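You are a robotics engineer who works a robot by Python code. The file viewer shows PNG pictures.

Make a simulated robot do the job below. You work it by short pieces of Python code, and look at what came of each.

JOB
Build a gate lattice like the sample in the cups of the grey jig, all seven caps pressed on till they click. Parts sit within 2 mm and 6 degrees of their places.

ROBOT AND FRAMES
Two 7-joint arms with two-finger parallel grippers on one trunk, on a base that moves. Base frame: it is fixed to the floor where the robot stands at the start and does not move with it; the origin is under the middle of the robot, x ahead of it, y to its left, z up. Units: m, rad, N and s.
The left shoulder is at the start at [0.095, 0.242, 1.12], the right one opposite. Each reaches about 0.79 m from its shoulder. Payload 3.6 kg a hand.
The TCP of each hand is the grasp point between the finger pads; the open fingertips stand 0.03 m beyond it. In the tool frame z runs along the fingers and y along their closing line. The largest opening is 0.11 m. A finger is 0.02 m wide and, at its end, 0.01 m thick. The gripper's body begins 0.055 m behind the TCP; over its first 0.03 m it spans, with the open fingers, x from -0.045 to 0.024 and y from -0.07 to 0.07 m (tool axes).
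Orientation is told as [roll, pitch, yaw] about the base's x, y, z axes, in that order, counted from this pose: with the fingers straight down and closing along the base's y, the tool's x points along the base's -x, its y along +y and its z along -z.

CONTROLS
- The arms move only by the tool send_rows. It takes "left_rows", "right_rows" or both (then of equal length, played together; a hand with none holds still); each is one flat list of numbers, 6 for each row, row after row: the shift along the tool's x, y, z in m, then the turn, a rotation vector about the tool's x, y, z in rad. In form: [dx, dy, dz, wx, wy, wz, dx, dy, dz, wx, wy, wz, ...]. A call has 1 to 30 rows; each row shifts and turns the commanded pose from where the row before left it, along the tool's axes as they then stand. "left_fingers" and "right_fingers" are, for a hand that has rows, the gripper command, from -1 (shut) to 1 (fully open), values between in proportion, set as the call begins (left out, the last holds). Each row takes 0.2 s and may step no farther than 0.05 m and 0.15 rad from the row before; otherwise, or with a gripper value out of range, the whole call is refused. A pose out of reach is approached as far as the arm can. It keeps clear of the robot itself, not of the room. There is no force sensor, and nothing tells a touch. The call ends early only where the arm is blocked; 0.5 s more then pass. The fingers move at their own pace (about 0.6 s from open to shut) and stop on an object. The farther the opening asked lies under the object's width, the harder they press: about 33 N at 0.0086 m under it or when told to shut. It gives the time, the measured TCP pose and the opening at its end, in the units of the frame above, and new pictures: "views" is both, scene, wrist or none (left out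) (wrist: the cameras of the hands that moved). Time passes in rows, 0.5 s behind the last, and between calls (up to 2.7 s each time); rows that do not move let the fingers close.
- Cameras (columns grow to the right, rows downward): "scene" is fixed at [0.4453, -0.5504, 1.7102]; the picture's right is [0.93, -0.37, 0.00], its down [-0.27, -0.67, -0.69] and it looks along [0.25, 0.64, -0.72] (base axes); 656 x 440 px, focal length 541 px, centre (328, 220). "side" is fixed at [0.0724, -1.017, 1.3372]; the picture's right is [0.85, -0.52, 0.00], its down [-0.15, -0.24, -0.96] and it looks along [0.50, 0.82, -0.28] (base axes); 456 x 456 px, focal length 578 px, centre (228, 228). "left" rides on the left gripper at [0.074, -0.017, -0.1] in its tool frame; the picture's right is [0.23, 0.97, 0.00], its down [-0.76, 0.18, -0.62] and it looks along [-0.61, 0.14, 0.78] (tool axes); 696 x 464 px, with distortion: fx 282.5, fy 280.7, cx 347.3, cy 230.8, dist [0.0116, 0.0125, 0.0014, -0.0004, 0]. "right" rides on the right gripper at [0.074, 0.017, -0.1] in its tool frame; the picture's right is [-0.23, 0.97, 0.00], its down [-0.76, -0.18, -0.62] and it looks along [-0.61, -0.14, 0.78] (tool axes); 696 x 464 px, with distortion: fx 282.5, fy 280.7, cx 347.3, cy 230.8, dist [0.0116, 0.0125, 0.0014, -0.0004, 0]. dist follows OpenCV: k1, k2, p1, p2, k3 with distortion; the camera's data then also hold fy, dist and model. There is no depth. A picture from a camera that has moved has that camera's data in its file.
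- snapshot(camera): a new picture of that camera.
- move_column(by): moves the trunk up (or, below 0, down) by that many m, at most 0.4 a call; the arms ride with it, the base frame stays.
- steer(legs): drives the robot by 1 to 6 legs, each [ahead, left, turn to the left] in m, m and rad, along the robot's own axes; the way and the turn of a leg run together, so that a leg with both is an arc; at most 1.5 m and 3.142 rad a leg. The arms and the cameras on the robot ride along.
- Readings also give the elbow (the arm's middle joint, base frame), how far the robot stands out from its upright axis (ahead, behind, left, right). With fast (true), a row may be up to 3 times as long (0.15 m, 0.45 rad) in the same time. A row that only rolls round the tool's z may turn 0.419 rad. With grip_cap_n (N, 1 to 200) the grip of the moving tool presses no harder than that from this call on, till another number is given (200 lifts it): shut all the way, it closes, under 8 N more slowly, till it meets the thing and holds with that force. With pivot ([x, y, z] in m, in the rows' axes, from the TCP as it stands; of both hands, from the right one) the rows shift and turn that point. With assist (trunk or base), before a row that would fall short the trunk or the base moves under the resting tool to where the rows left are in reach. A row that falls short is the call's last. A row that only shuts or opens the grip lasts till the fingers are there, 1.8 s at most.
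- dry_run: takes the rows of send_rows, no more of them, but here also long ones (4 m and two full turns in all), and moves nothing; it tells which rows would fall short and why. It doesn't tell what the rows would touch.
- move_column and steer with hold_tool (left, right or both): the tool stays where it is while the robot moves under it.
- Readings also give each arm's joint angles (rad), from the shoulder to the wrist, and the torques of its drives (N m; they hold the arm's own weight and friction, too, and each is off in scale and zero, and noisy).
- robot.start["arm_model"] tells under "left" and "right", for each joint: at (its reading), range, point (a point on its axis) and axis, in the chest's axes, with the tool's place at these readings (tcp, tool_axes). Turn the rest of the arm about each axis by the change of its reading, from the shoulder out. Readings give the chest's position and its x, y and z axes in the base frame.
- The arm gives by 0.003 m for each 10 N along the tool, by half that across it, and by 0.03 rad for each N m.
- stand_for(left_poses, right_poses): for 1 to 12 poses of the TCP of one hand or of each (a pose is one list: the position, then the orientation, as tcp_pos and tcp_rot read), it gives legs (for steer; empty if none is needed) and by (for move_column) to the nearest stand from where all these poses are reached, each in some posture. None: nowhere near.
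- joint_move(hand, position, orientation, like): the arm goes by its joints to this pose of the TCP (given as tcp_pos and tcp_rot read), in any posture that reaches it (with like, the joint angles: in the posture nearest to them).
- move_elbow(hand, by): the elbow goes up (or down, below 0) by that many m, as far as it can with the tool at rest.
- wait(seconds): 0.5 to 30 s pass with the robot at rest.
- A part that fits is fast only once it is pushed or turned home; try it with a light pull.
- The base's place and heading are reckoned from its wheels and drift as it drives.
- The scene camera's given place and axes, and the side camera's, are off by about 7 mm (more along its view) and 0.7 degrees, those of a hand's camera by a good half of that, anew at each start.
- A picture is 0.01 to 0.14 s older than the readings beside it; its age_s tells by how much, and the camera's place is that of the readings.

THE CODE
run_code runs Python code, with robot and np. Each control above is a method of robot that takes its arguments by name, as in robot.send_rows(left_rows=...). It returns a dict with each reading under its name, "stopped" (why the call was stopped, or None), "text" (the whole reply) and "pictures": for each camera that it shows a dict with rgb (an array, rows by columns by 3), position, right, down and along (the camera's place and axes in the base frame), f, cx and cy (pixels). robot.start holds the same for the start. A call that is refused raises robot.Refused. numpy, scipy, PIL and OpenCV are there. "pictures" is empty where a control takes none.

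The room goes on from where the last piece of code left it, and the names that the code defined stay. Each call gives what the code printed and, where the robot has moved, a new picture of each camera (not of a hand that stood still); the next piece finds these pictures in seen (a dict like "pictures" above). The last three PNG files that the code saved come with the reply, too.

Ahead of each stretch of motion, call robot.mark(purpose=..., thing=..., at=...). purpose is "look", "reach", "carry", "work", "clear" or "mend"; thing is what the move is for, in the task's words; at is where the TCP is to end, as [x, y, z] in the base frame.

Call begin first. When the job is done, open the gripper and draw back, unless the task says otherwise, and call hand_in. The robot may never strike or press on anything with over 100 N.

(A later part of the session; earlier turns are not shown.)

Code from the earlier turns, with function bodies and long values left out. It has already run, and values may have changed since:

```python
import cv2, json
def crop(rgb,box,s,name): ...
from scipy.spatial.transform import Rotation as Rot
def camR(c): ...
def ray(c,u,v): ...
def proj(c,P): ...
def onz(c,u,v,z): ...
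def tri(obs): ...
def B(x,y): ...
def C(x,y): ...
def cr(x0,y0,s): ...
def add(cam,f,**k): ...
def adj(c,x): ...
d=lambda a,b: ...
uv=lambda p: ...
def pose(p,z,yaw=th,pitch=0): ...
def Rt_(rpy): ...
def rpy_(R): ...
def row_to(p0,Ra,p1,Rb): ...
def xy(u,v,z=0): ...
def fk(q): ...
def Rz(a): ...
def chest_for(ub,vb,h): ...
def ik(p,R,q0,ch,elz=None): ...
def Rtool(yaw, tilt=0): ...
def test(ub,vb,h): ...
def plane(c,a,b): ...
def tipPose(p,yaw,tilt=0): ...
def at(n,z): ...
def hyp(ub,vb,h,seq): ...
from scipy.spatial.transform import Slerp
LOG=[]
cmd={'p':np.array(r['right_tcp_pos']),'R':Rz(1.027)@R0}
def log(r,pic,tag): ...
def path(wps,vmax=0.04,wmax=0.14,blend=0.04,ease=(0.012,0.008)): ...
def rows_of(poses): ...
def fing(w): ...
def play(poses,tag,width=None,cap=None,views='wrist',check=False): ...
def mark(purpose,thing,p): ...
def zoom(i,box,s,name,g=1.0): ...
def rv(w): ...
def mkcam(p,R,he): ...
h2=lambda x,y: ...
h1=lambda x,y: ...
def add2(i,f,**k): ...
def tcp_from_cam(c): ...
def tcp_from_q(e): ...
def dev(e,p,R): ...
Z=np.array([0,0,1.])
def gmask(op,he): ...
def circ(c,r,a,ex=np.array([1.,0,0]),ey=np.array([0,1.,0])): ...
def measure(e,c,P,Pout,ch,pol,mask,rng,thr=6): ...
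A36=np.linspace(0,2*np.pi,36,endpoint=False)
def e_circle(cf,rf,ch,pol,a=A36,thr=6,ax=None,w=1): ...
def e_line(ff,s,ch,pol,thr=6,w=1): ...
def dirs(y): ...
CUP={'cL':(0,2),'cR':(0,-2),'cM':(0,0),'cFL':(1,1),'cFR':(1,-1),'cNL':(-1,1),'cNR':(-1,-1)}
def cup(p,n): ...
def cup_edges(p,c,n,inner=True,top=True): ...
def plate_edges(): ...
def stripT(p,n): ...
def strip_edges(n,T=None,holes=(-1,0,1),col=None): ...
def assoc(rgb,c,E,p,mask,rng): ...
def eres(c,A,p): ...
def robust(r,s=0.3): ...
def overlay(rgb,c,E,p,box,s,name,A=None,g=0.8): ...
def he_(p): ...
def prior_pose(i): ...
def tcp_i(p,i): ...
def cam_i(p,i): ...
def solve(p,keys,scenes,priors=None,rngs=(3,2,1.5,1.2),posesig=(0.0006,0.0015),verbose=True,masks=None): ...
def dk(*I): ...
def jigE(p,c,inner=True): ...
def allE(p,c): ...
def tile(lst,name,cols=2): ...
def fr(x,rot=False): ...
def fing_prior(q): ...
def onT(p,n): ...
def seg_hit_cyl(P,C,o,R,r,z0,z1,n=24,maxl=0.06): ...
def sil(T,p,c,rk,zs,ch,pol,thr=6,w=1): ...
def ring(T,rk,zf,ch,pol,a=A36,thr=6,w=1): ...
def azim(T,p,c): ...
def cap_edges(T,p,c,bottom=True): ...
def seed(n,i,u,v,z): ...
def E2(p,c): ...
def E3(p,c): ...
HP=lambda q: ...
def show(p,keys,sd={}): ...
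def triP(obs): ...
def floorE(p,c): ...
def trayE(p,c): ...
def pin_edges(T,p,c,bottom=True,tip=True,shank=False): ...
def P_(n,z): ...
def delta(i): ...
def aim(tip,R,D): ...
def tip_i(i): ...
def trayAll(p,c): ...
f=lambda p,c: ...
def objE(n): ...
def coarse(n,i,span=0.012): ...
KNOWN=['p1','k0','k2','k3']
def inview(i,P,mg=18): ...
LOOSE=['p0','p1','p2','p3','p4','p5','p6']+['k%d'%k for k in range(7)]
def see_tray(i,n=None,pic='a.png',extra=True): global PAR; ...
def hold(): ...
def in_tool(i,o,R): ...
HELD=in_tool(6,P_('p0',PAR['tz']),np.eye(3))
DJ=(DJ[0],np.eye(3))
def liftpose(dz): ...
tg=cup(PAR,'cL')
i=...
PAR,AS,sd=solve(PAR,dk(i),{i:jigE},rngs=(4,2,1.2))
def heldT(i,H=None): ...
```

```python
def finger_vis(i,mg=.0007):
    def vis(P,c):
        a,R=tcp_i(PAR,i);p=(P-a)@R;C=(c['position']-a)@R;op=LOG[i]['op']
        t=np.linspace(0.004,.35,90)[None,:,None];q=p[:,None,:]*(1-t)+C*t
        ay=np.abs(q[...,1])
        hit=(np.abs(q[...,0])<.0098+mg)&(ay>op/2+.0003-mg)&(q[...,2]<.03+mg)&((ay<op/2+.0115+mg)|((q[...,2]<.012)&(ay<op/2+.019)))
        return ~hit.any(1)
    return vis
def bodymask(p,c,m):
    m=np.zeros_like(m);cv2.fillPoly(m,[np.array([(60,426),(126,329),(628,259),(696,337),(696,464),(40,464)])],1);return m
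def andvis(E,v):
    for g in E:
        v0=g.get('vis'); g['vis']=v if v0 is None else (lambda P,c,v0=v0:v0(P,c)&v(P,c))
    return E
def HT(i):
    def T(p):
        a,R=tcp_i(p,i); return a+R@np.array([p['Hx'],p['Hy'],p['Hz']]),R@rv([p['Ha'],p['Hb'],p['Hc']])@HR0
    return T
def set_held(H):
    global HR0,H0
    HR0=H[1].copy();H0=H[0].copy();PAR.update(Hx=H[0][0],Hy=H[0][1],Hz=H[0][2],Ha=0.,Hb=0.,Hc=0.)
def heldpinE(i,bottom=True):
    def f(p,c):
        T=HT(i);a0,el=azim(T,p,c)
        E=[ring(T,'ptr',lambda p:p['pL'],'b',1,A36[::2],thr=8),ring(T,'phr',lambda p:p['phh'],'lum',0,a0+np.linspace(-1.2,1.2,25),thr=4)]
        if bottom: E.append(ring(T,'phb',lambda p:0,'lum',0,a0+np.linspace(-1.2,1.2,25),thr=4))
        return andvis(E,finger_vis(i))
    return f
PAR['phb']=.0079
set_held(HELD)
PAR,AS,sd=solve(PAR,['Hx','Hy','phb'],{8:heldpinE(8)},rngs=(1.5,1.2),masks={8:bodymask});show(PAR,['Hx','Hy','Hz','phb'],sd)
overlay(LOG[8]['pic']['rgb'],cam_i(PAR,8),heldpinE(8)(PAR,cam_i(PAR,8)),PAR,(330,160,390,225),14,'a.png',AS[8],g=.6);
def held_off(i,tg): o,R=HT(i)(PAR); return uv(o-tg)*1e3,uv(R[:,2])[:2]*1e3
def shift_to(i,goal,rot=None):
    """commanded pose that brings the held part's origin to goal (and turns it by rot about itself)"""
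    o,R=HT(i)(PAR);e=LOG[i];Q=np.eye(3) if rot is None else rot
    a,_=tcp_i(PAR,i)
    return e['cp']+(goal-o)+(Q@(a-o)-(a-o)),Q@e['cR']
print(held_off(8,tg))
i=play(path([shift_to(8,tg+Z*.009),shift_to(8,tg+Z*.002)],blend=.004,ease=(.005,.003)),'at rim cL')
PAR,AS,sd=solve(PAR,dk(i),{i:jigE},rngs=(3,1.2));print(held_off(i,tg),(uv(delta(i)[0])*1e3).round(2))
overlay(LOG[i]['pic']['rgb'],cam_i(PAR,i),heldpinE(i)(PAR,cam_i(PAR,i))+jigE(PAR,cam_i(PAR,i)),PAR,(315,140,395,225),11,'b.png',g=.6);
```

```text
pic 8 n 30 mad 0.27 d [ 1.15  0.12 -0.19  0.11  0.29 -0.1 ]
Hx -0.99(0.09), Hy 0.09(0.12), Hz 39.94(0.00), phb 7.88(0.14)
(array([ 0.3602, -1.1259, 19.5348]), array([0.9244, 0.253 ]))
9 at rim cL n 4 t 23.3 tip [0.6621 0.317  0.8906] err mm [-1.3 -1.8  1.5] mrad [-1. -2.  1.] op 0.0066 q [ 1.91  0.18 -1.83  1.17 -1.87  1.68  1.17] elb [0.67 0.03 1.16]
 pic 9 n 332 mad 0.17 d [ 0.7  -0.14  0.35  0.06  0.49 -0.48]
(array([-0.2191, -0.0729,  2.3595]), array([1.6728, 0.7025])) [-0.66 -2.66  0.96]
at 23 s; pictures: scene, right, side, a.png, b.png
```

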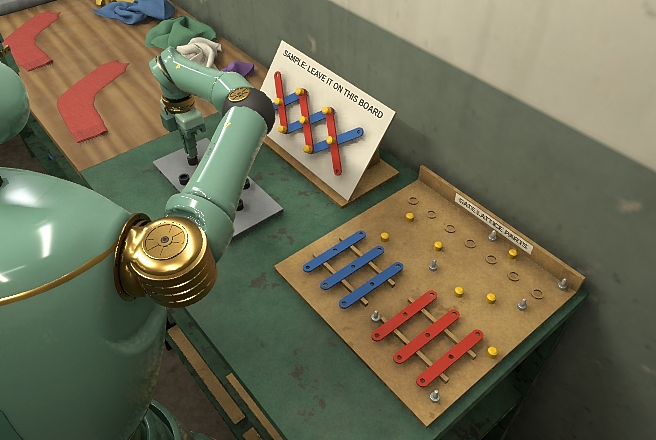

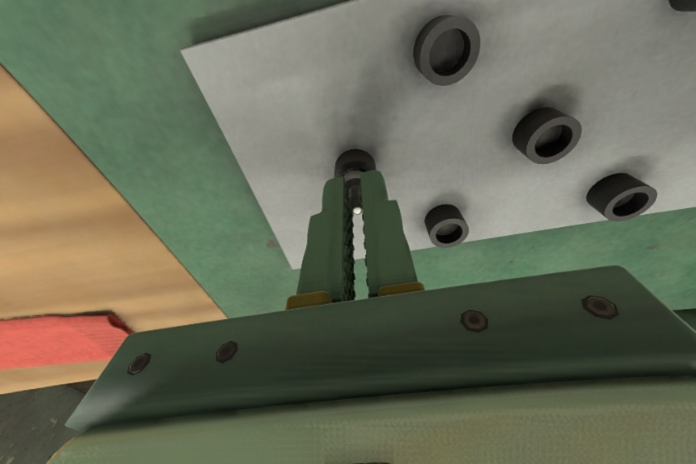

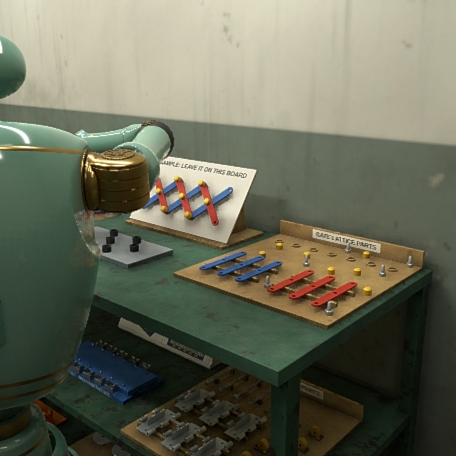

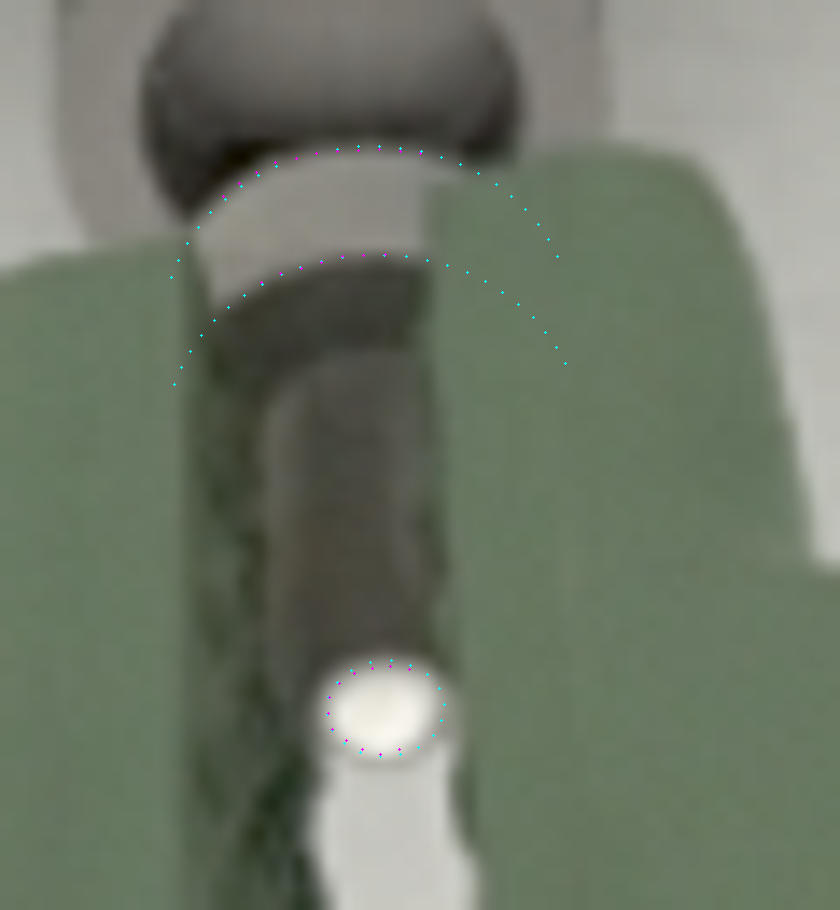

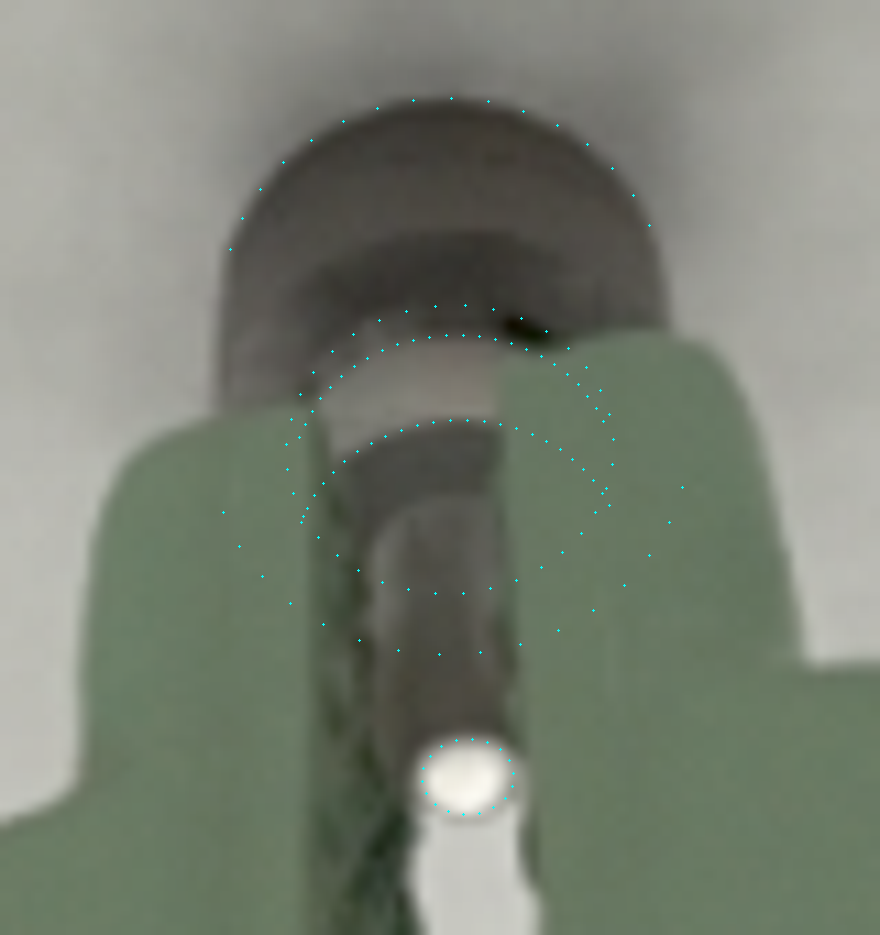

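```python
def see_jig(i,tg,E=None,pic=None,held=None):
    global PAR
    PAR,AS,sd=solve(PAR,dk(i),{i:E or jigE},rngs=(3,1.2))
    print('  held-target',*[a.round(2) for a in held_off(i,tg)],'delta',(uv(delta(i)[0])*1e3).round(2),(uv(Rot.from_matrix(delta(i)[1]).as_rotvec())*1e3).round(1))
    if pic: overlay(LOG[i]['pic']['rgb'],cam_i(PAR,i),(held or heldpinE)(i)(PAR,cam_i(PAR,i)),PAR,(315,140,395,225),9,pic,g=.6)
i=play(path([shift_to(9,tg-Z*.003)],ease=(.003,.003)),'into cL')
see_jig(i,tg,pic='a.png')
```

```text
10 into cL n 2 t 24.0 tip [0.6623 0.3171 0.8852] err mm [-1.  -1.   0.6] mrad [-1. -2.  1.] op 0.0066 q [ 1.9   0.18 -1.83  1.17 -1.87  1.68  1.18] elb [0.67 0.03 1.15]
 pic 10 n 329 mad 0.17 d [ 0.98 -1.   -0.31 -0.26  0.43 -0.38]
  held-target [-0.46 -0.06 -2.92] [2.02 0.39] delta [-1.12 -2.72  1.04] [-1.5  0.   0. ]
at 24 s; pictures: scene, right, side, a.png
```

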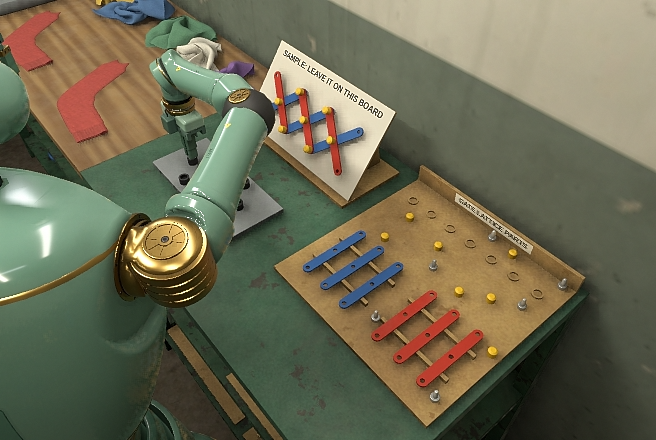

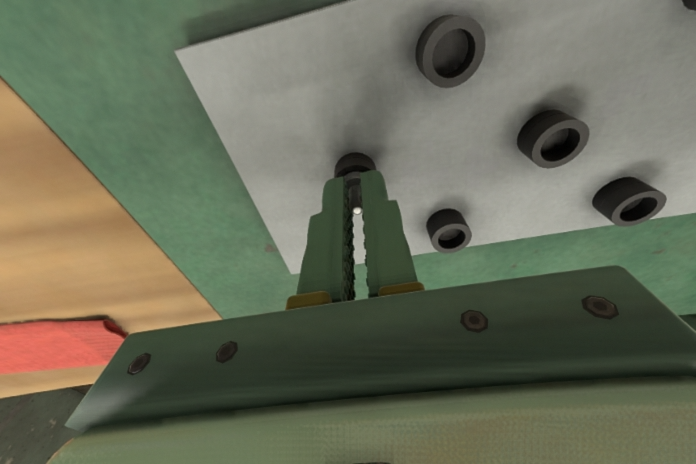

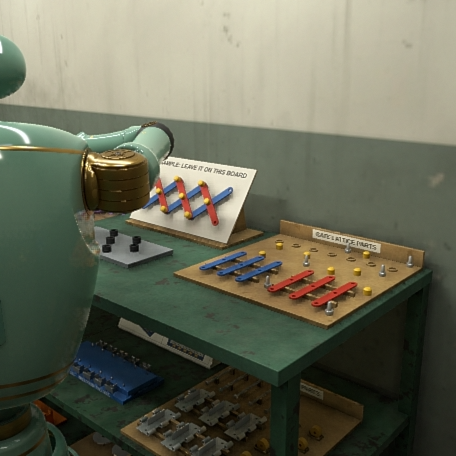

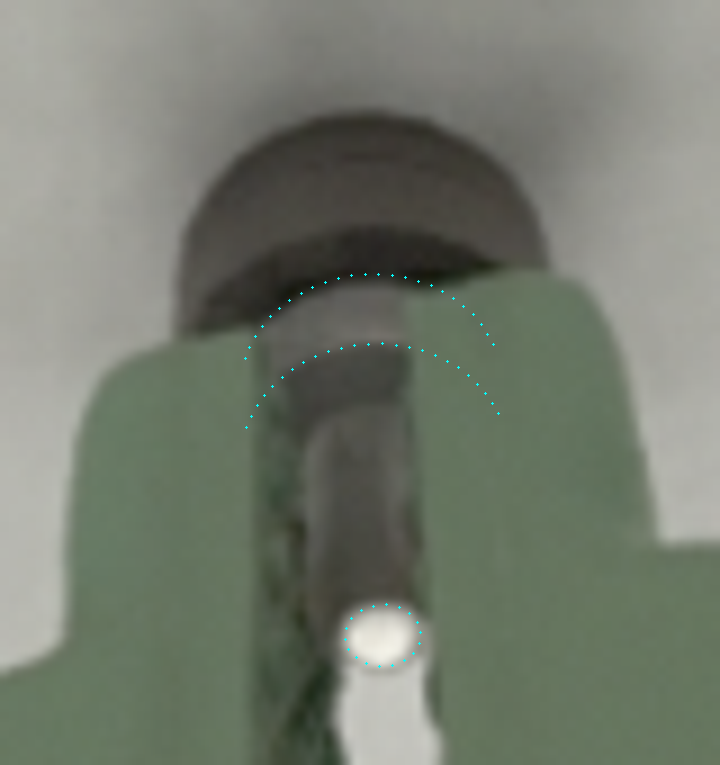

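```python
i=play(path([shift_to(10,tg-Z*.0078)],ease=(.003,.003)),'seat cL')
see_jig(i,tg)
mark('clear','pin',cmd['p']+Z*.045)
i=play(hold(),'open',width=.022)
see_jig(i,tg)
def inCup(n): return lambda p:(cup(p,n)+np.array([p.get(n+'px',0),p.get(n+'py',0),p.get(n+'pz',0)-p['phh']]),rv([p.get(n+'pa',0),p.get(n+'pb',0),0]))
f=lambda p,c:pin_edges(inCup('cL'),p,c,bottom=False)
PAR,AS,sd=solve(PAR,['cLpx','cLpy'],{i:f},rngs=(1.5,1.2));show(PAR,['cLpx','cLpy'],sd)
overlay(LOG[i]['pic']['rgb'],cam_i(PAR,i),f(PAR,cam_i(PAR,i))+cup_edges(PAR,cam_i(PAR,i),'cL'),PAR,(315,140,395,225),11,'a.png',AS[i],g=.6);
```

```text
11 seat cL n 2 t 24.8 tip [0.6628 0.3171 0.8803] err mm [-0.9 -1.4  1.6] mrad [-1. -2.  1.] op 0.0066 q [ 1.89  0.18 -1.83  1.17 -1.87  1.67  1.18] elb [0.66 0.03 1.15]
 pic 11 n 326 mad 0.17 d [ 0.53 -1.31  0.15 -1.21  0.92 -1.01]
  held-target [ 0.01  0.36 -7.29] [2.32 0.74] delta [-1.11 -2.36  1.56] [-1.9  0.3 -0.1]
12 open n 1 t 25.4 tip [0.6628 0.3171 0.8803] err mm [-1.1 -0.7  0.8] mrad [-3.  2.  1.] op 0.0215 q [ 1.89  0.18 -1.84  1.16 -1.87  1.67  1.18] elb [0.66 0.03 1.15]
 pic 12 n 309 mad 0.20 d [ 1.37 -0.58 -0.51  0.72  0.57 -0.62]
  held-target [ 0.74  0.53 -8.24] [3.72 1.22] delta [-0.37 -2.18  0.6 ] [-2.4  1.7  0.1]
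 pic 12 n 40 mad 0.31 d [ 1.37 -0.58 -0.51  0.72  0.57 -0.62]
cLpx 0.26(0.09), cLpy 0.19(0.07)
at 25 s; pictures: scene, right, side, a.png
```

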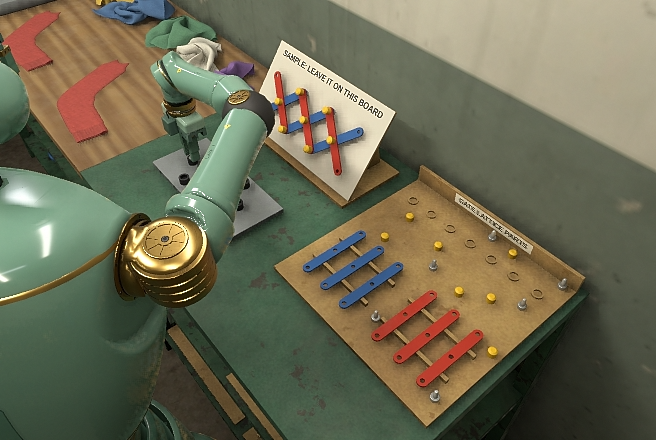

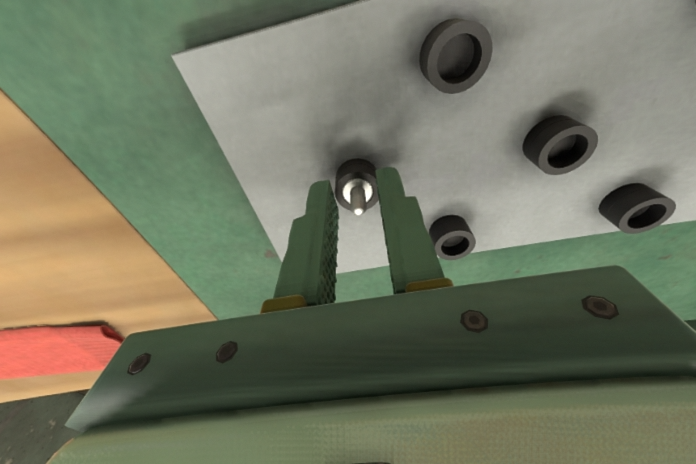

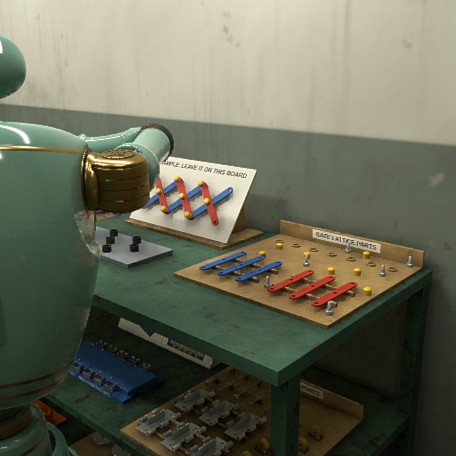

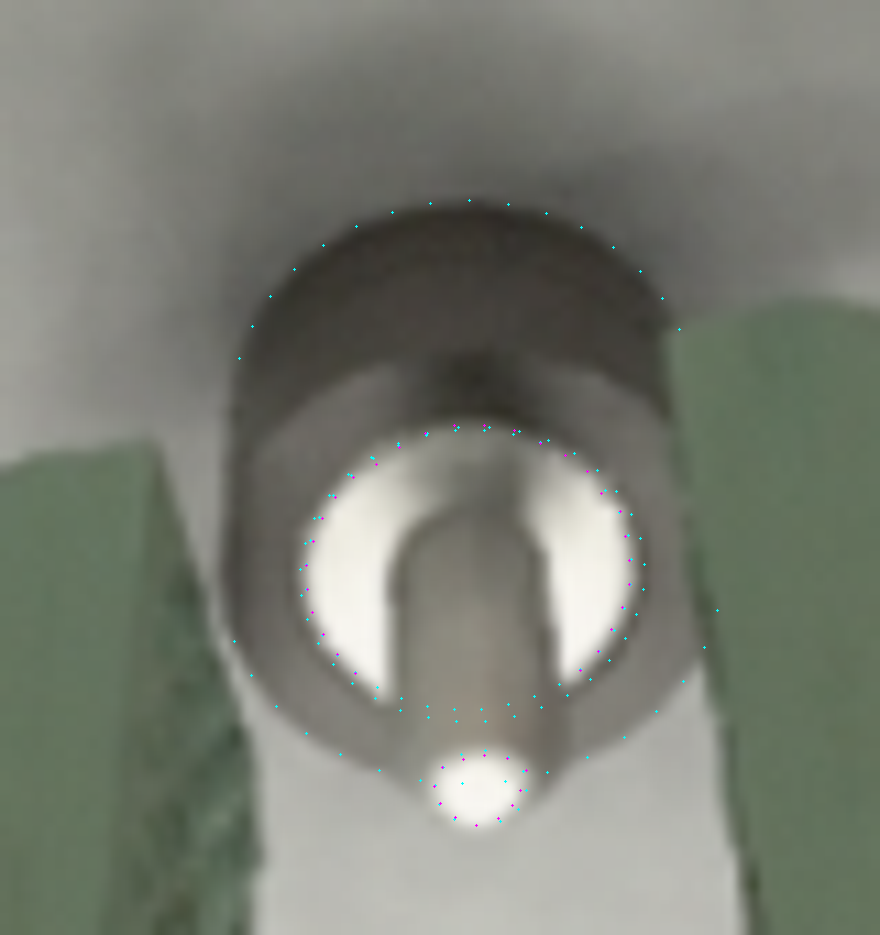

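```python
LOOSE.remove('p0');KNOWN.remove('p0');FILLED=['cL']
def novis_pins(P,c):
    ok=np.ones(len(P),bool)
    for n in FILLED: ok&=~seg_hit_cyl(P,c['position'],cup(PAR,n),np.eye(3),.005,0.0005,.0185)
    return ok
def jigE(p,c,inner=True): return andvis(sum([cup_edges(p,c,n,n not in FILLED) for n in CUP],[])+plate_edges(),novis_pins)
DT=(delta(6)[0],np.eye(3));DJ=(delta(9)[0],np.eye(3))
def grasp_tip(n,z,R,off=.004):
    x=R[:,0].copy();x[2]=0;x/=np.linalg.norm(x); return P_(n,z)-x*off
VIA=xy(.74,-.08,.94)
def goto_part(n,thing,yaw=-180,tilt=0,z=.892,width=.022,zg=.8703,off=.004,lift=.045,via=True):
    R=Rtool(yaw,tilt);mark('reach',thing,aim(grasp_tip(n,zg,R,off),R,DT)[0])
    Rm=Slerp([0,1],Rot.from_matrix([cmd['R'],R]))(.6).as_matrix()
    w=[liftpose(lift)]+([aim(VIA,Rm,DT)] if via else [])+[aim(grasp_tip(n,z+.028,R,off),R,DT),aim(grasp_tip(n,z,R,off),R,DT)]
    return play(path(w,blend=.025,ease=(.008,.005)),'above '+n,width=width,check=True)
i=goto_part('p1','pin')
see_tray(i,'p1')
```

```text
13 above p1 n 23 t 30.4 tip [ 0.8609 -0.2711  0.8924] err mm [-2.5 -0.5  0.3] mrad [-3.  2.  1.] op 0.0215 q [ 2.36  1.77 -2.04  1.6  -2.37  2.06 -0.12] elb [ 0.6  -0.4   1.09]
 pic 13 n 450 mad 0.17 d [ 0.04 -0.37  0.58 -0.18 -0.02 -0.05]
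   p1 score 28 at [ 0.8631 -0.2724] moved [-0.03 -0.03] n 40
   k4 score 40 at [ 0.8894 -0.3946] moved [-0.7  -1.51] n 52
  tip - part [-4.83  0.1  34.02] delta [-2.62 -1.25  1.3 ] [-3.2  1.9  0.5]
at 30 s; pictures: scene, right, side, a.png
```

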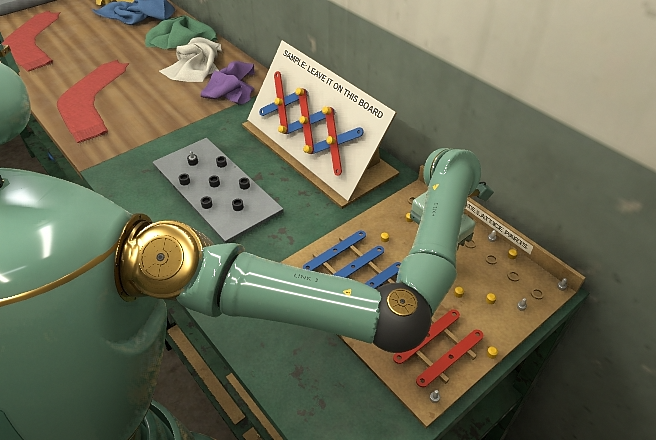

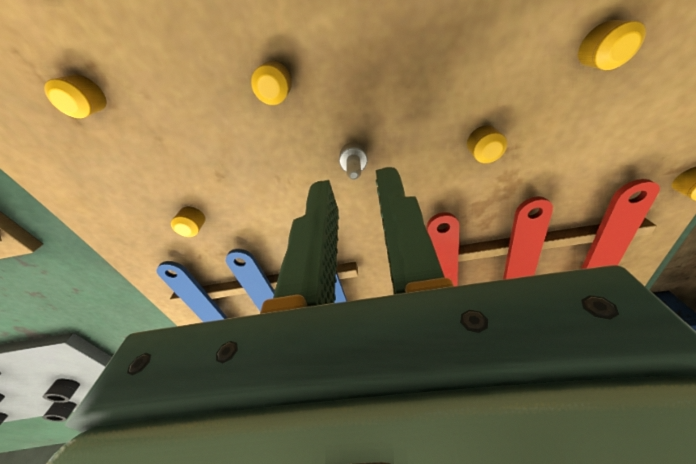

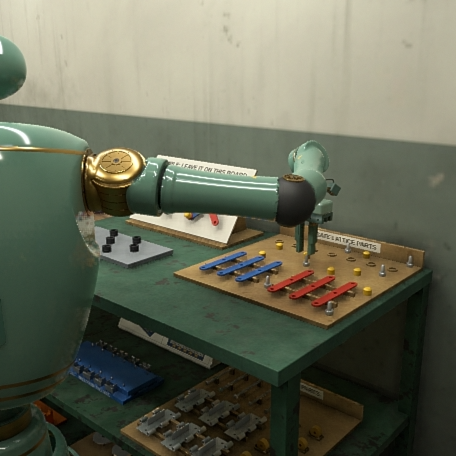

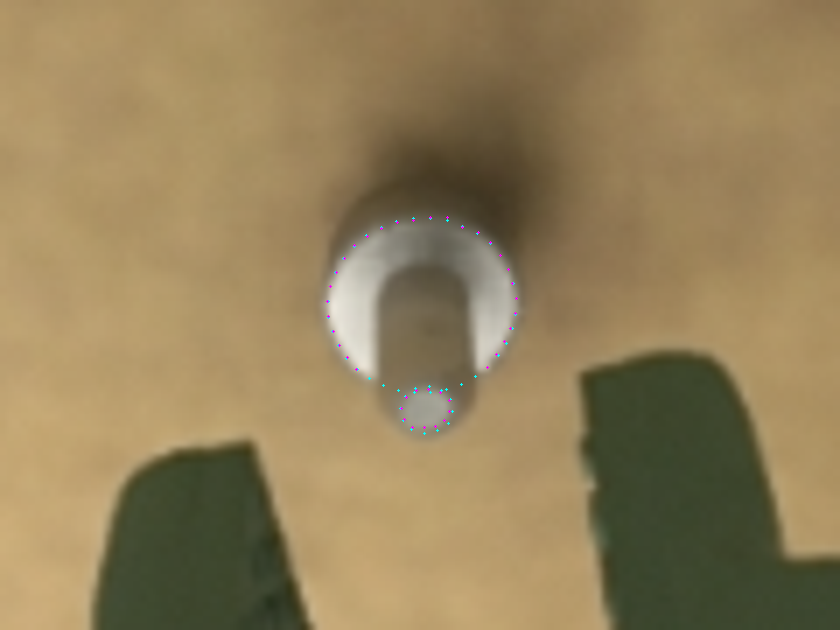

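```python
def grab(n,i,yaw=-180,tilt=0,zg=.8703,off=.004,cap=20):
    R=Rtool(yaw,tilt)
    j=play(path([aim(grasp_tip(n,zg,R,off),R,(delta(i)[0],np.eye(3)))],ease=(.006,.004)),'at '+n)
    see_tray(j,n,None,False)
    H=in_tool(j,P_(n,PAR['tz']),np.eye(3));print('  in tool',H[0]*1e3)
    if abs(H[0][1])>.0015: raise Exception('off centre')
    H[0][1]=0.0001;set_held(H)
    k=play(hold(),'grip '+n,width=0,cap=cap)
    LOOSE.remove(n);KNOWN.remove(n)
    return k
def held_aim(goal,R,D): return aim(goal-R@np.array([PAR['Hx'],PAR['Hy'],PAR['Hz']-.03]),R,D)
def carry(thing,tg,yaw=-180,tilt=0,dz=.009,end=-.008,lift=.055,via=True):
    R=Rtool(yaw,tilt);mark('carry',thing,held_aim(tg+Z*end,R,DJ)[0])
    Rm=Slerp([0,1],Rot.from_matrix([cmd['R'],R]))(.4).as_matrix()
    w=[liftpose(lift)]+([aim(VIA,Rm,DT)] if via else [])+[held_aim(tg+Z*(dz+.035),R,DJ),held_aim(tg+Z*dz,R,DJ)]
    return play(path(w,blend=.025,ease=(.008,.004)),'over',check=True)
def fit_held(i,f=None,keys=('Hx','Hy'),pic='a.png',box=(320,145,400,225)):
    global PAR
    f=f or heldpinE
    PAR,AS,sd=solve(PAR,list(keys),{i:f(i)},rngs=(2,1.2),masks={i:bodymask});print('  held shift',((np.array([PAR['Hx'],PAR['Hy'],PAR['Hz']])-H0)*1e3).round(2));show(PAR,keys,sd)
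    if pic: overlay(LOG[i]['pic']['rgb'],cam_i(PAR,i),f(i)(PAR,cam_i(PAR,i)),PAR,box,10,pic,AS[i],g=.6)
grab('p1',13)
tg=cup(PAR,'cFL');i=carry('pin',tg)
see_jig(i,tg);fit_held(i);print(held_off(i,tg))
```

```text
14 at p1 n 4 t 31.4 tip [ 0.8617 -0.2712  0.869 ] err mm [-3.2 -1.2  0.2] mrad [-3.  2.  1.] op 0.0215 q [ 2.35  1.78 -2.11  1.6  -2.31  1.95 -0.06] elb [ 0.6  -0.4   1.08]
 pic 14 n 425 mad 0.19 d [ 0.   -0.62  0.38  0.16 -0.14 -0.27]
   p1 score 18 at [ 0.8635 -0.2724] moved [0.39 0.04] n 34
  tip - part [-5.21 -0.57 10.11] delta [-3.44 -1.77  0.8 ] [-3.3  1.6 -0.3]
  in tool [ 5.2241 -0.6048 40.098 ]
15 grip p1 n 1 t 32.6 tip [ 0.8617 -0.2712  0.869 ] err mm [-2.9 -0.6 -0.8] mrad [-3.  2.  1.] op 0.0066 q [ 2.35  1.78 -2.11  1.6  -2.31  1.95 -0.06] elb [ 0.6  -0.4   1.08]
16 over n 23 t 37.5 tip [0.7053 0.2673 0.8974] err mm [-2.2  0.1  0.8] mrad [-4.  4.  1.] op 0.0066 q [ 1.96  0.36 -1.87  1.31 -1.85  1.67  1.13] elb [ 0.69 -0.02  1.17]
 pic 16 n 388 mad 0.15 d [ 1.76 -1.46  0.46  1.15  0.71 -0.43]
  held-target [-0.9   0.89  8.95] [ 1.29 -0.03] delta [-1.53 -1.74  0.92] [-3.3  2.9 -0.1]
 pic 16 n 59 mad 0.28 d [ 1.76 -1.46  0.46  1.15  0.71 -0.43]
  held shift [-0.34 -0.15  0.  ]
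Hx 4.88(0.06), Hy -0.05(0.08)
(array([-1.2387,  1.0403,  8.9465]), array([ 1.2897, -0.0295]))
at 38 s; pictures: scene, right, side, a.png
```

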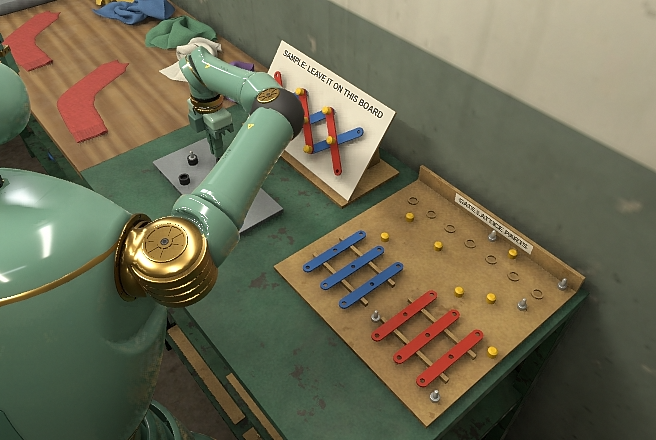

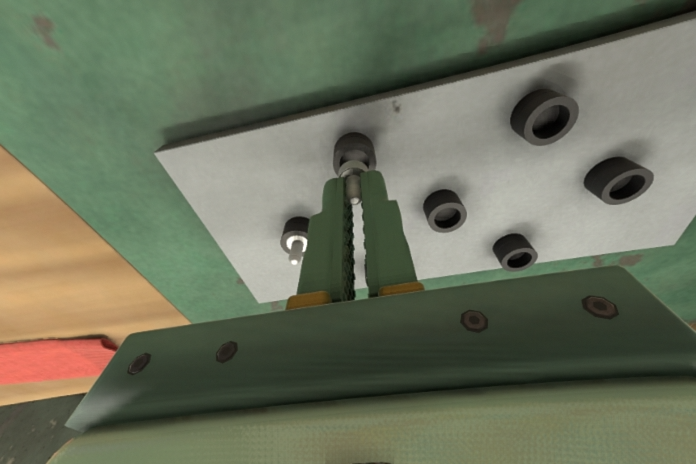

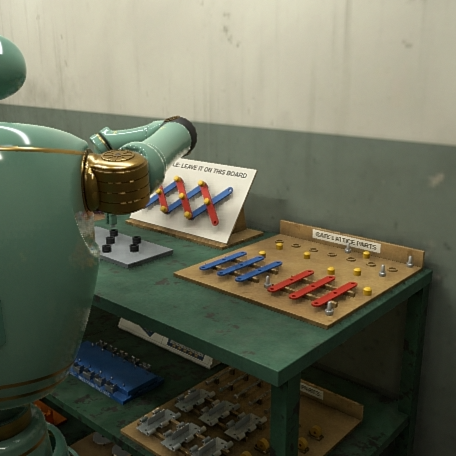

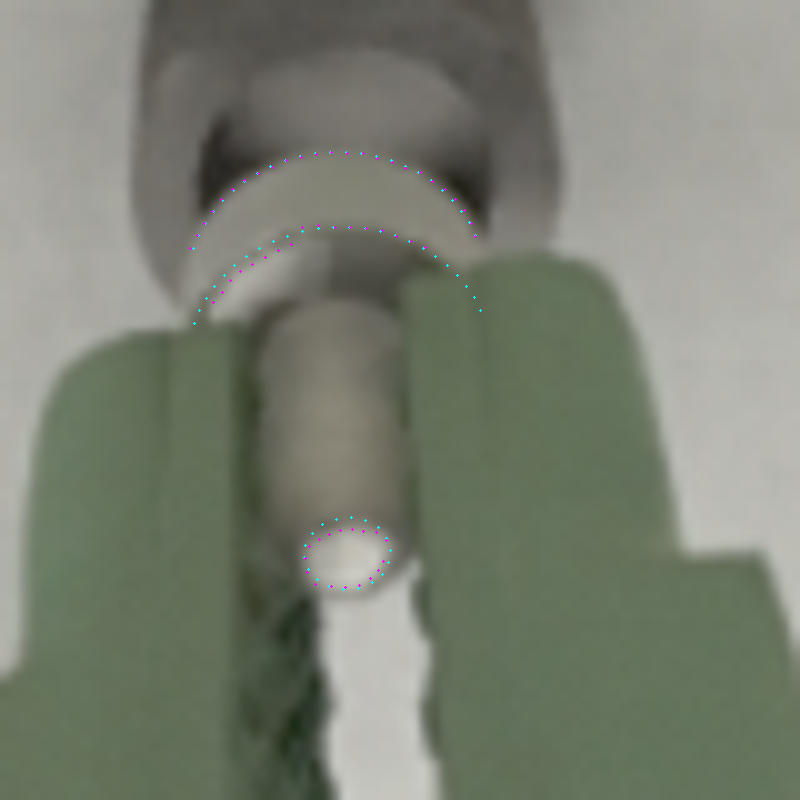

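```python
def insert_pin(i,n,width=.022):
    global PAR,DJ
    tg=cup(PAR,n)
    i=play(path([shift_to(i,tg+Z*.004),shift_to(i,tg+Z*.0018)],blend=.002,ease=(.004,.003)),'rim '+n);see_jig(i,tg)
    for k in range(3):
        o=held_off(i,tg)[0]
        if np.hypot(o[0],o[1])<.33: break
        i=play(path([shift_to(i,tg+Z*(.0011-.0002*k))]),'trim '+n);see_jig(i,tg)
    DJ=(delta(i)[0],np.eye(3))
    i=play(path([shift_to(i,tg-Z*.0028)],ease=(.003,.003)),'into '+n);see_jig(i,tg,pic='a.png')
    o=held_off(i,tg)[0]
    q,_,_=solve(PAR,['Hx','Hy'],{i:heldpinE(i,False)},rngs=(2,1.2),masks={i:bodymask},verbose=False);sl=np.hypot(q['Hx']-PAR['Hx'],q['Hy']-PAR['Hy']);print('  slip',sl*1e3)
    if o[2]>-1.9 or sl>.0007: raise Exception('not entering')
    i=play(path([shift_to(i,tg-Z*.0075)],ease=(.003,.003)),'seat '+n);see_jig(i,tg)
    return release_pin(n,width)
def release_pin(n,width=.022):
    global PAR
    mark('clear','pin',cmd['p']+Z*.045)
    i=play(hold(),'open',width=width);FILLED.append(n);see_jig(i,cup(PAR,n))
    f=lambda p,c:pin_edges(inCup(n),p,c,bottom=False)
    PAR,AS,sd=solve(PAR,[n+'px',n+'py'],{i:f},rngs=(1.5,1.2));show(PAR,[n+'px',n+'py'],sd)
    overlay(LOG[i]['pic']['rgb'],cam_i(PAR,i),f(PAR,cam_i(PAR,i)),PAR,(315,140,395,225),9,'b.png',AS[i],g=.6)
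    return i
i=insert_pin(16,'cFL')
```

```text
17 rim cFL n 3 t 38.6 tip [0.7065 0.2663 0.8902] err mm [-1.  -1.   0.4] mrad [-4.  4.  1.] op 0.0066 q [ 1.95  0.36 -1.87  1.31 -1.85  1.66  1.13] elb [ 0.69 -0.02  1.16]
 pic 17 n 369 mad 0.14 d [ 1.14 -1.33  0.65  1.26 -0.27 -1.32]
  held-target [-0.32 -0.94  2.21] [ 1.76 -0.34] delta [-1.85 -2.67  1.33] [-3.   3.4 -0.2]
18 trim cFL n 1 t 39.0 tip [0.7068 0.2672 0.8891] err mm [-3.2 -0.4  0.6] mrad [-4.  4.  1.] op 0.0066 q [ 1.94  0.36 -1.87  1.3  -1.85  1.65  1.13] elb [ 0.69 -0.02  1.16]
 pic 18 n 339 mad 0.15 d [ 1.94 -1.07  0.88  1.39 -0.14  0.24]
  held-target [-0.13  0.23  0.9 ] [ 0.84 -0.21] delta [-1.99 -2.44  1.13] [-3.1  2.5 -0. ]
19 into cFL n 2 t 39.7 tip [0.707  0.267  0.8854] err mm [-2.3 -1.   0.2] mrad [-4.  4.  1.] op 0.0066 q [ 1.94  0.36 -1.87  1.3  -1.85  1.65  1.13] elb [ 0.69 -0.02  1.16]
 pic 19 n 317 mad 0.13 d [ 1.1  -0.33  0.03  0.82 -0.08 -0.96]
  held-target [-0.02  0.17 -3.24] [ 2.31 -0.31] delta [-2.   -2.27  0.7 ] [-3.   3.9 -0.2]
  slip 0.4150795879065583
20 seat cFL n 2 t 40.3 tip [0.707  0.2668 0.8812] err mm [-2.3 -0.8  0.2] mrad [-4.  4.  1.] op 0.0066 q [ 1.93  0.36 -1.87  1.31 -1.86  1.64  1.14] elb [ 0.69 -0.02  1.16]
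 pic 20 n 308 mad 0.14 d [ 1.15 -0.8   0.45  1.81  0.04 -0.2 ]
  held-target [-0.15 -0.15 -7.32] [ 2.32 -0.71] delta [-2.15 -2.42  0.87] [-2.6  4.  -0.5]
21 open n 1 t 40.9 tip [0.707  0.2668 0.8812] err mm [-2.3 -0.2 -0.3] mrad [-4.  4.  1.] op 0.0216 q [ 1.93  0.36 -1.87  1.3  -1.86  1.64  1.14] elb [ 0.69 -0.02  1.15]
 pic 21 n 275 mad 0.15 d [ 1.21 -0.65  0.03  1.79 -0.18 -1.37]
  held-target [ 0.51  0.4  -8.18] [ 1.68 -0.05] delta [-1.5  -1.86  0.01] [-3.3  3.3 -0.7]
 pic 21 n 40 mad 0.32 d [ 1.21 -0.65  0.03  1.79 -0.18 -1.37]
cFLpx 0.25(0.09), cFLpy 0.20(0.07)
at 41 s; pictures: scene, right, side, a.png, b.png
```

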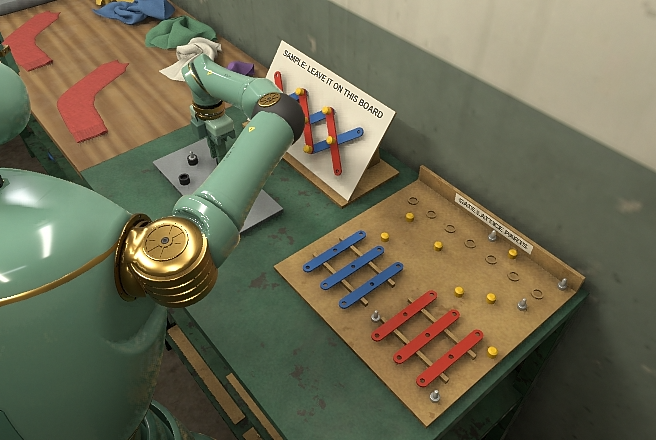

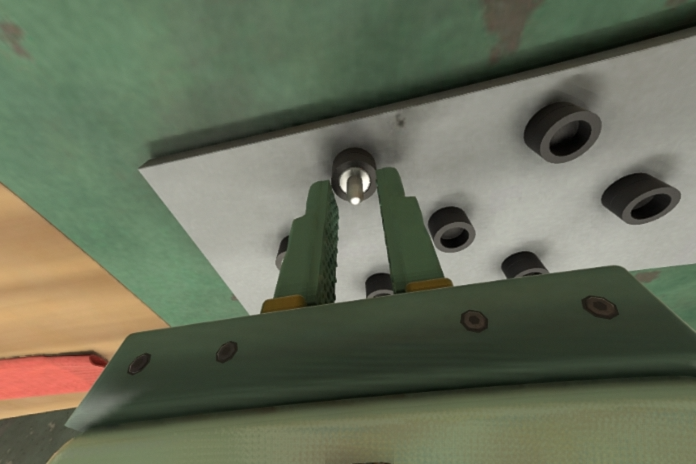

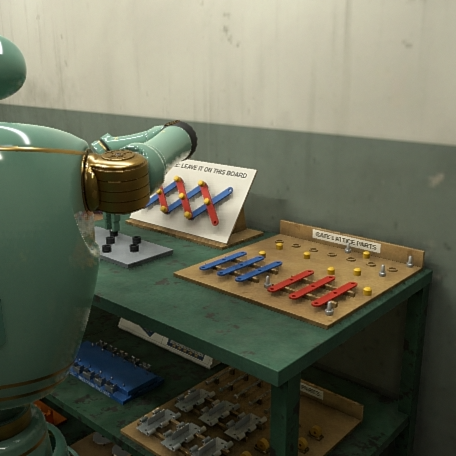

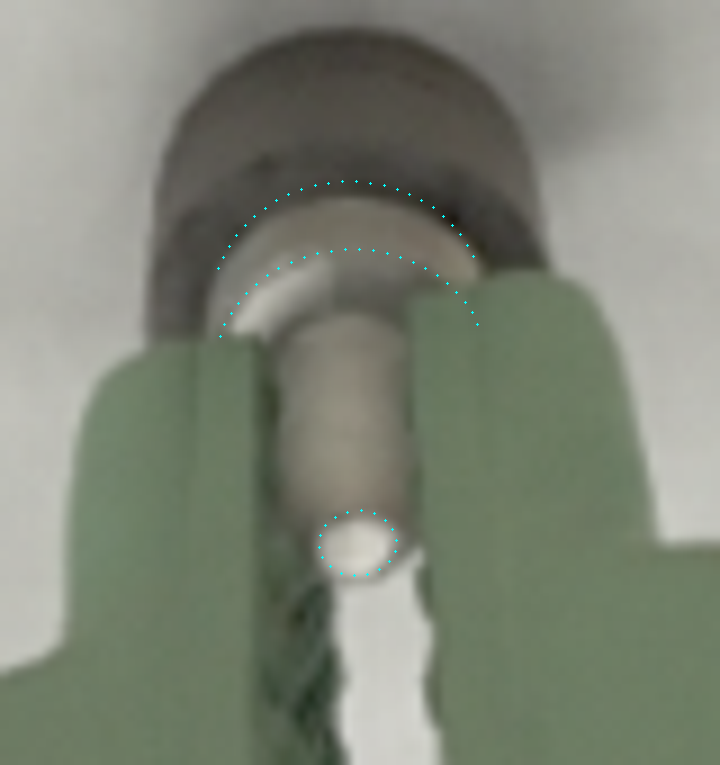

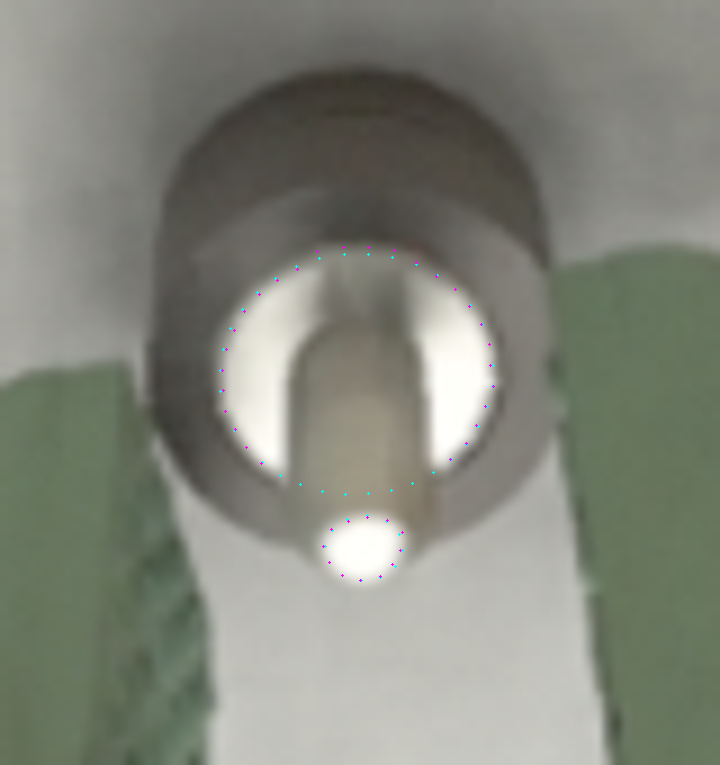

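```python
def imshift(a,b):
    a=cv2.cvtColor(a,cv2.COLOR_RGB2GRAY).astype(np.float32);b=cv2.cvtColor(b,cv2.COLOR_RGB2GRAY).astype(np.float32)
    m=np.zeros(a.shape,np.uint8);m[20:250,410:600]=255;m[20:160,200:420]=255
    M=np.eye(2,3,dtype=np.float32);cv2.findTransformECC(a,b,M,cv2.MOTION_TRANSLATION,(3,50,1e-5),m,3);return M[:,2]
print(imshift(LOG[21]['pic']['rgb'],seen['right']['rgb']),imshift(LOG[20]['pic']['rgb'],LOG[21]['pic']['rgb']))
print(uv(P_('p2',0)),[uv(P_(n,0)) for n in ['b2','r0']])
DT=(np.array(xy(-.0028,-.0015,.0008)),np.eye(3))
i=goto_part('p2','pin',z=.895,width=.017,via=False)
sn=robot.snapshot(camera='right')['pictures']['right'];print(imshift(LOG[i]['pic']['rgb'],sn['rgb']),sn['age_s'],LOG[i]['pic']['age_s'])
see_tray(i,'p2')
```

```text
[ 0.0049 -0.004 ] [1.9491 1.3792]
[ 0.6916 -0.2895  0.    ] [array([ 0.7367, -0.2304,  0.    ]), array([ 0.7362, -0.3194,  0.    ])]
22 above p2 n 21 t 45.7 tip [ 0.6904 -0.288   0.8942] err mm [-1.9 -1.8 -0.2] mrad [-1.  2. -1.] op 0.0169 q [ 2.08  2.26 -1.71  2.28 -2.43  2.2  -0.03] elb [ 0.46 -0.46  1.07]
[-0.0005 -0.0015] 0.124 0.124
 pic 22 n 569 mad 0.20 d [-0.06 -0.14  0.39 -0.31 -1.46  0.53]
   p2 score 30 at [ 0.6935 -0.2866] moved [1.92 2.9 ] n 29
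  tip - part [-6.03 -3.38 34.96] delta [-2.91 -1.98  0.46] [-1.9  0.8 -0.8]
at 46 s; pictures: scene, right, side, a.png
```

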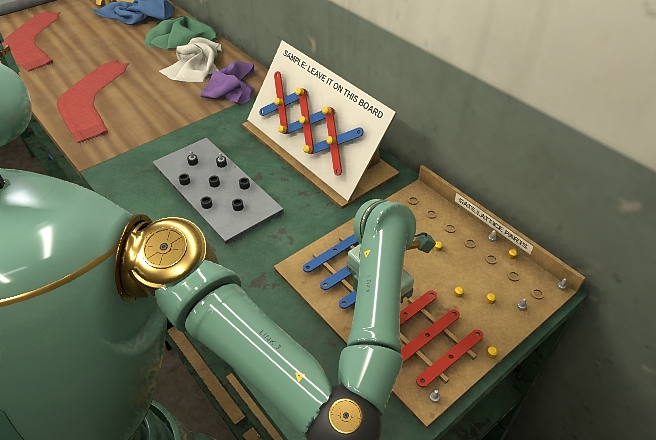

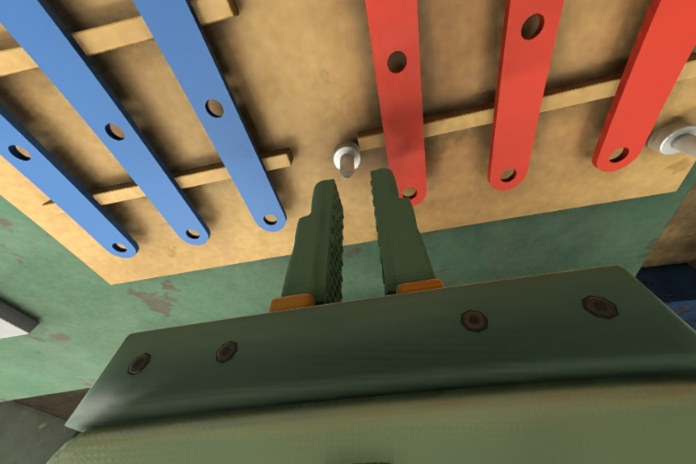

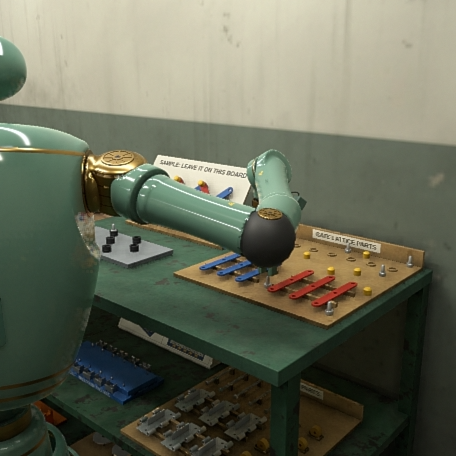

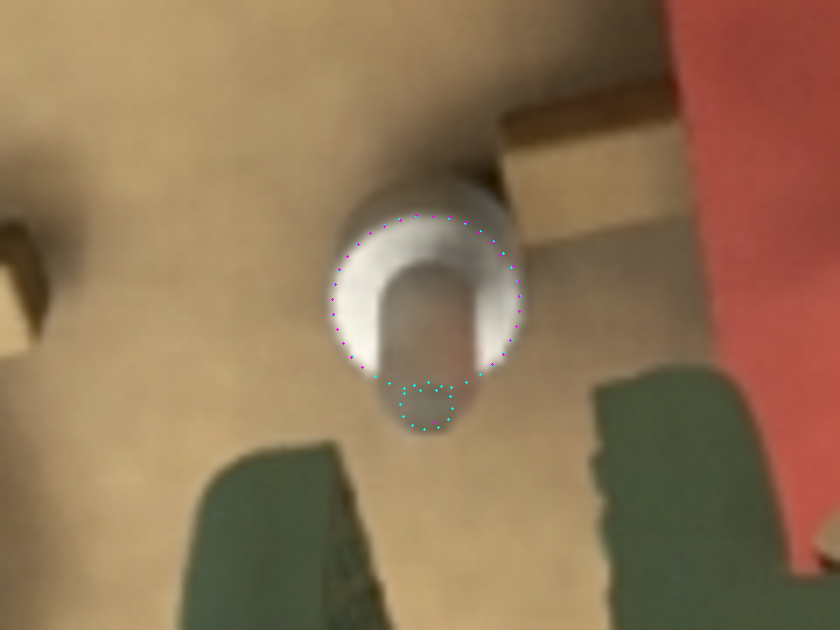

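```python
print(imshift(LOG[22]['pic']['rgb'],seen['right']['rgb']))
sn=robot.snapshot(camera='right');print(sn.keys(),imshift(LOG[22]['pic']['rgb'],sn['pictures']['right']['rgb']))
c=cam_i(PAR,22);q=proj(c,P_('p2',.87))[0].astype(int);f7=cr(q[0]-60,q[1]-45,7)
for z in [.8693]:
    print([uv(onz(c,*f7(*a),z)-P_('p2',0))*1e3 for a in [(500,152),(520,245),(680,120)]])
# rail height from two views
print(triP([(2,280+237/5,70+318/5),(0,111.5,146)]))
for k in range(8,22): print(k,LOG[k]['tag'],LOG[k]['t'],(uv(delta(k)[0])*1e3).round(2),(uv(LOG[k]['cp']-LOG[k-1]['cp'])*1e3).round(1),LOG[k]['tau'])
```

```text
[-0.0015 -0.0012]
dict_keys(['stopped', 'text', 'taken', 'pictures']) [-0.0021 -0.0006]
[array([ 11.7826,  -8.5472, 869.3   ]), array([  4.0788,  -8.5449, 869.3   ]), array([ 11.0892, -22.3572, 869.3   ])]
(array([0.7058, 0.1463, 0.9301]), [array([ -4.2, -18.4]), array([-11.1,  -4.5])])
8 over cL 22.2 [-0.45 -2.59  0.6 ] [-241.9  500.2   38.1] [18.04  0.9   5.39 -0.93 -0.06 -0.07  0.  ]
9 at rim cL 23.3 [-0.66 -2.66  0.96] [ -0.4   1.1 -17.5] [17.81  0.99  5.57 -0.68 -0.1  -0.11  0.06]
10 into cL 24.0 [-1.12 -2.72  1.04] [ 0.2  0.1 -5.4] [17.75 -0.04  5.54 -1.11 -0.06 -0.11  0.04]
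11 seat cL 24.8 [-1.11 -2.36  1.56] [ 0.5  0.1 -4.9] [17.52  1.24  5.46 -0.94 -0.34 -0.26  0.  ]
12 open 25.4 [-0.37 -2.18  0.6 ] [0. 0. 0.] [18.28  0.93  5.64 -0.71 -0.11 -0.05  0.06]
13 above p1 30.4 [-2.62 -1.25  1.3 ] [ 198.1 -588.2   12.1] [ 3.59 -8.28  6.52  0.99 -0.1  -0.17  0.03]
14 at p1 31.4 [-3.44 -1.77  0.8 ] [  0.8  -0.1 -23.4] [ 3.94 -9.    6.42  1.17 -0.11 -0.04  0.03]
15 grip p1 32.6 [-3.08 -0.7  -0.22] [0. 0. 0.] [ 3.55 -7.85  6.4   0.89 -0.17  0.06 -0.03]
16 over 37.5 [-1.53 -1.74  0.92] [-156.5  538.5   28.4] [17.25  0.4   5.98 -0.67 -0.1  -0.11  0.05]
17 rim cFL 38.6 [-1.85 -2.67  1.33] [ 1.2 -1.  -7.1] [17.33 -0.35  5.64 -1.08 -0.08 -0.11 -0.03]
18 trim cFL 39.0 [-1.99 -2.44  1.13] [ 0.3  0.9 -1.1] [17.31 -0.44  6.08 -0.82 -0.11 -0.07  0.03]
19 into cFL 39.7 [-2.   -2.27  0.7 ] [ 0.1 -0.2 -3.7] [17.12  1.    5.66 -1.24 -0.35 -0.18  0.04]
20 seat cFL 40.3 [-2.15 -2.42  0.87] [ 0.  -0.2 -4.3] [17.54 -0.07  5.91 -0.93 -0.2  -0.12  0.06]
21 open 40.9 [-1.5  -1.86  0.01] [0. 0. 0.] [17.42 -0.15  5.9  -0.68 -0.09 -0.06  0.04]
at 46 s; pictures: none, as the robot has not moved
```

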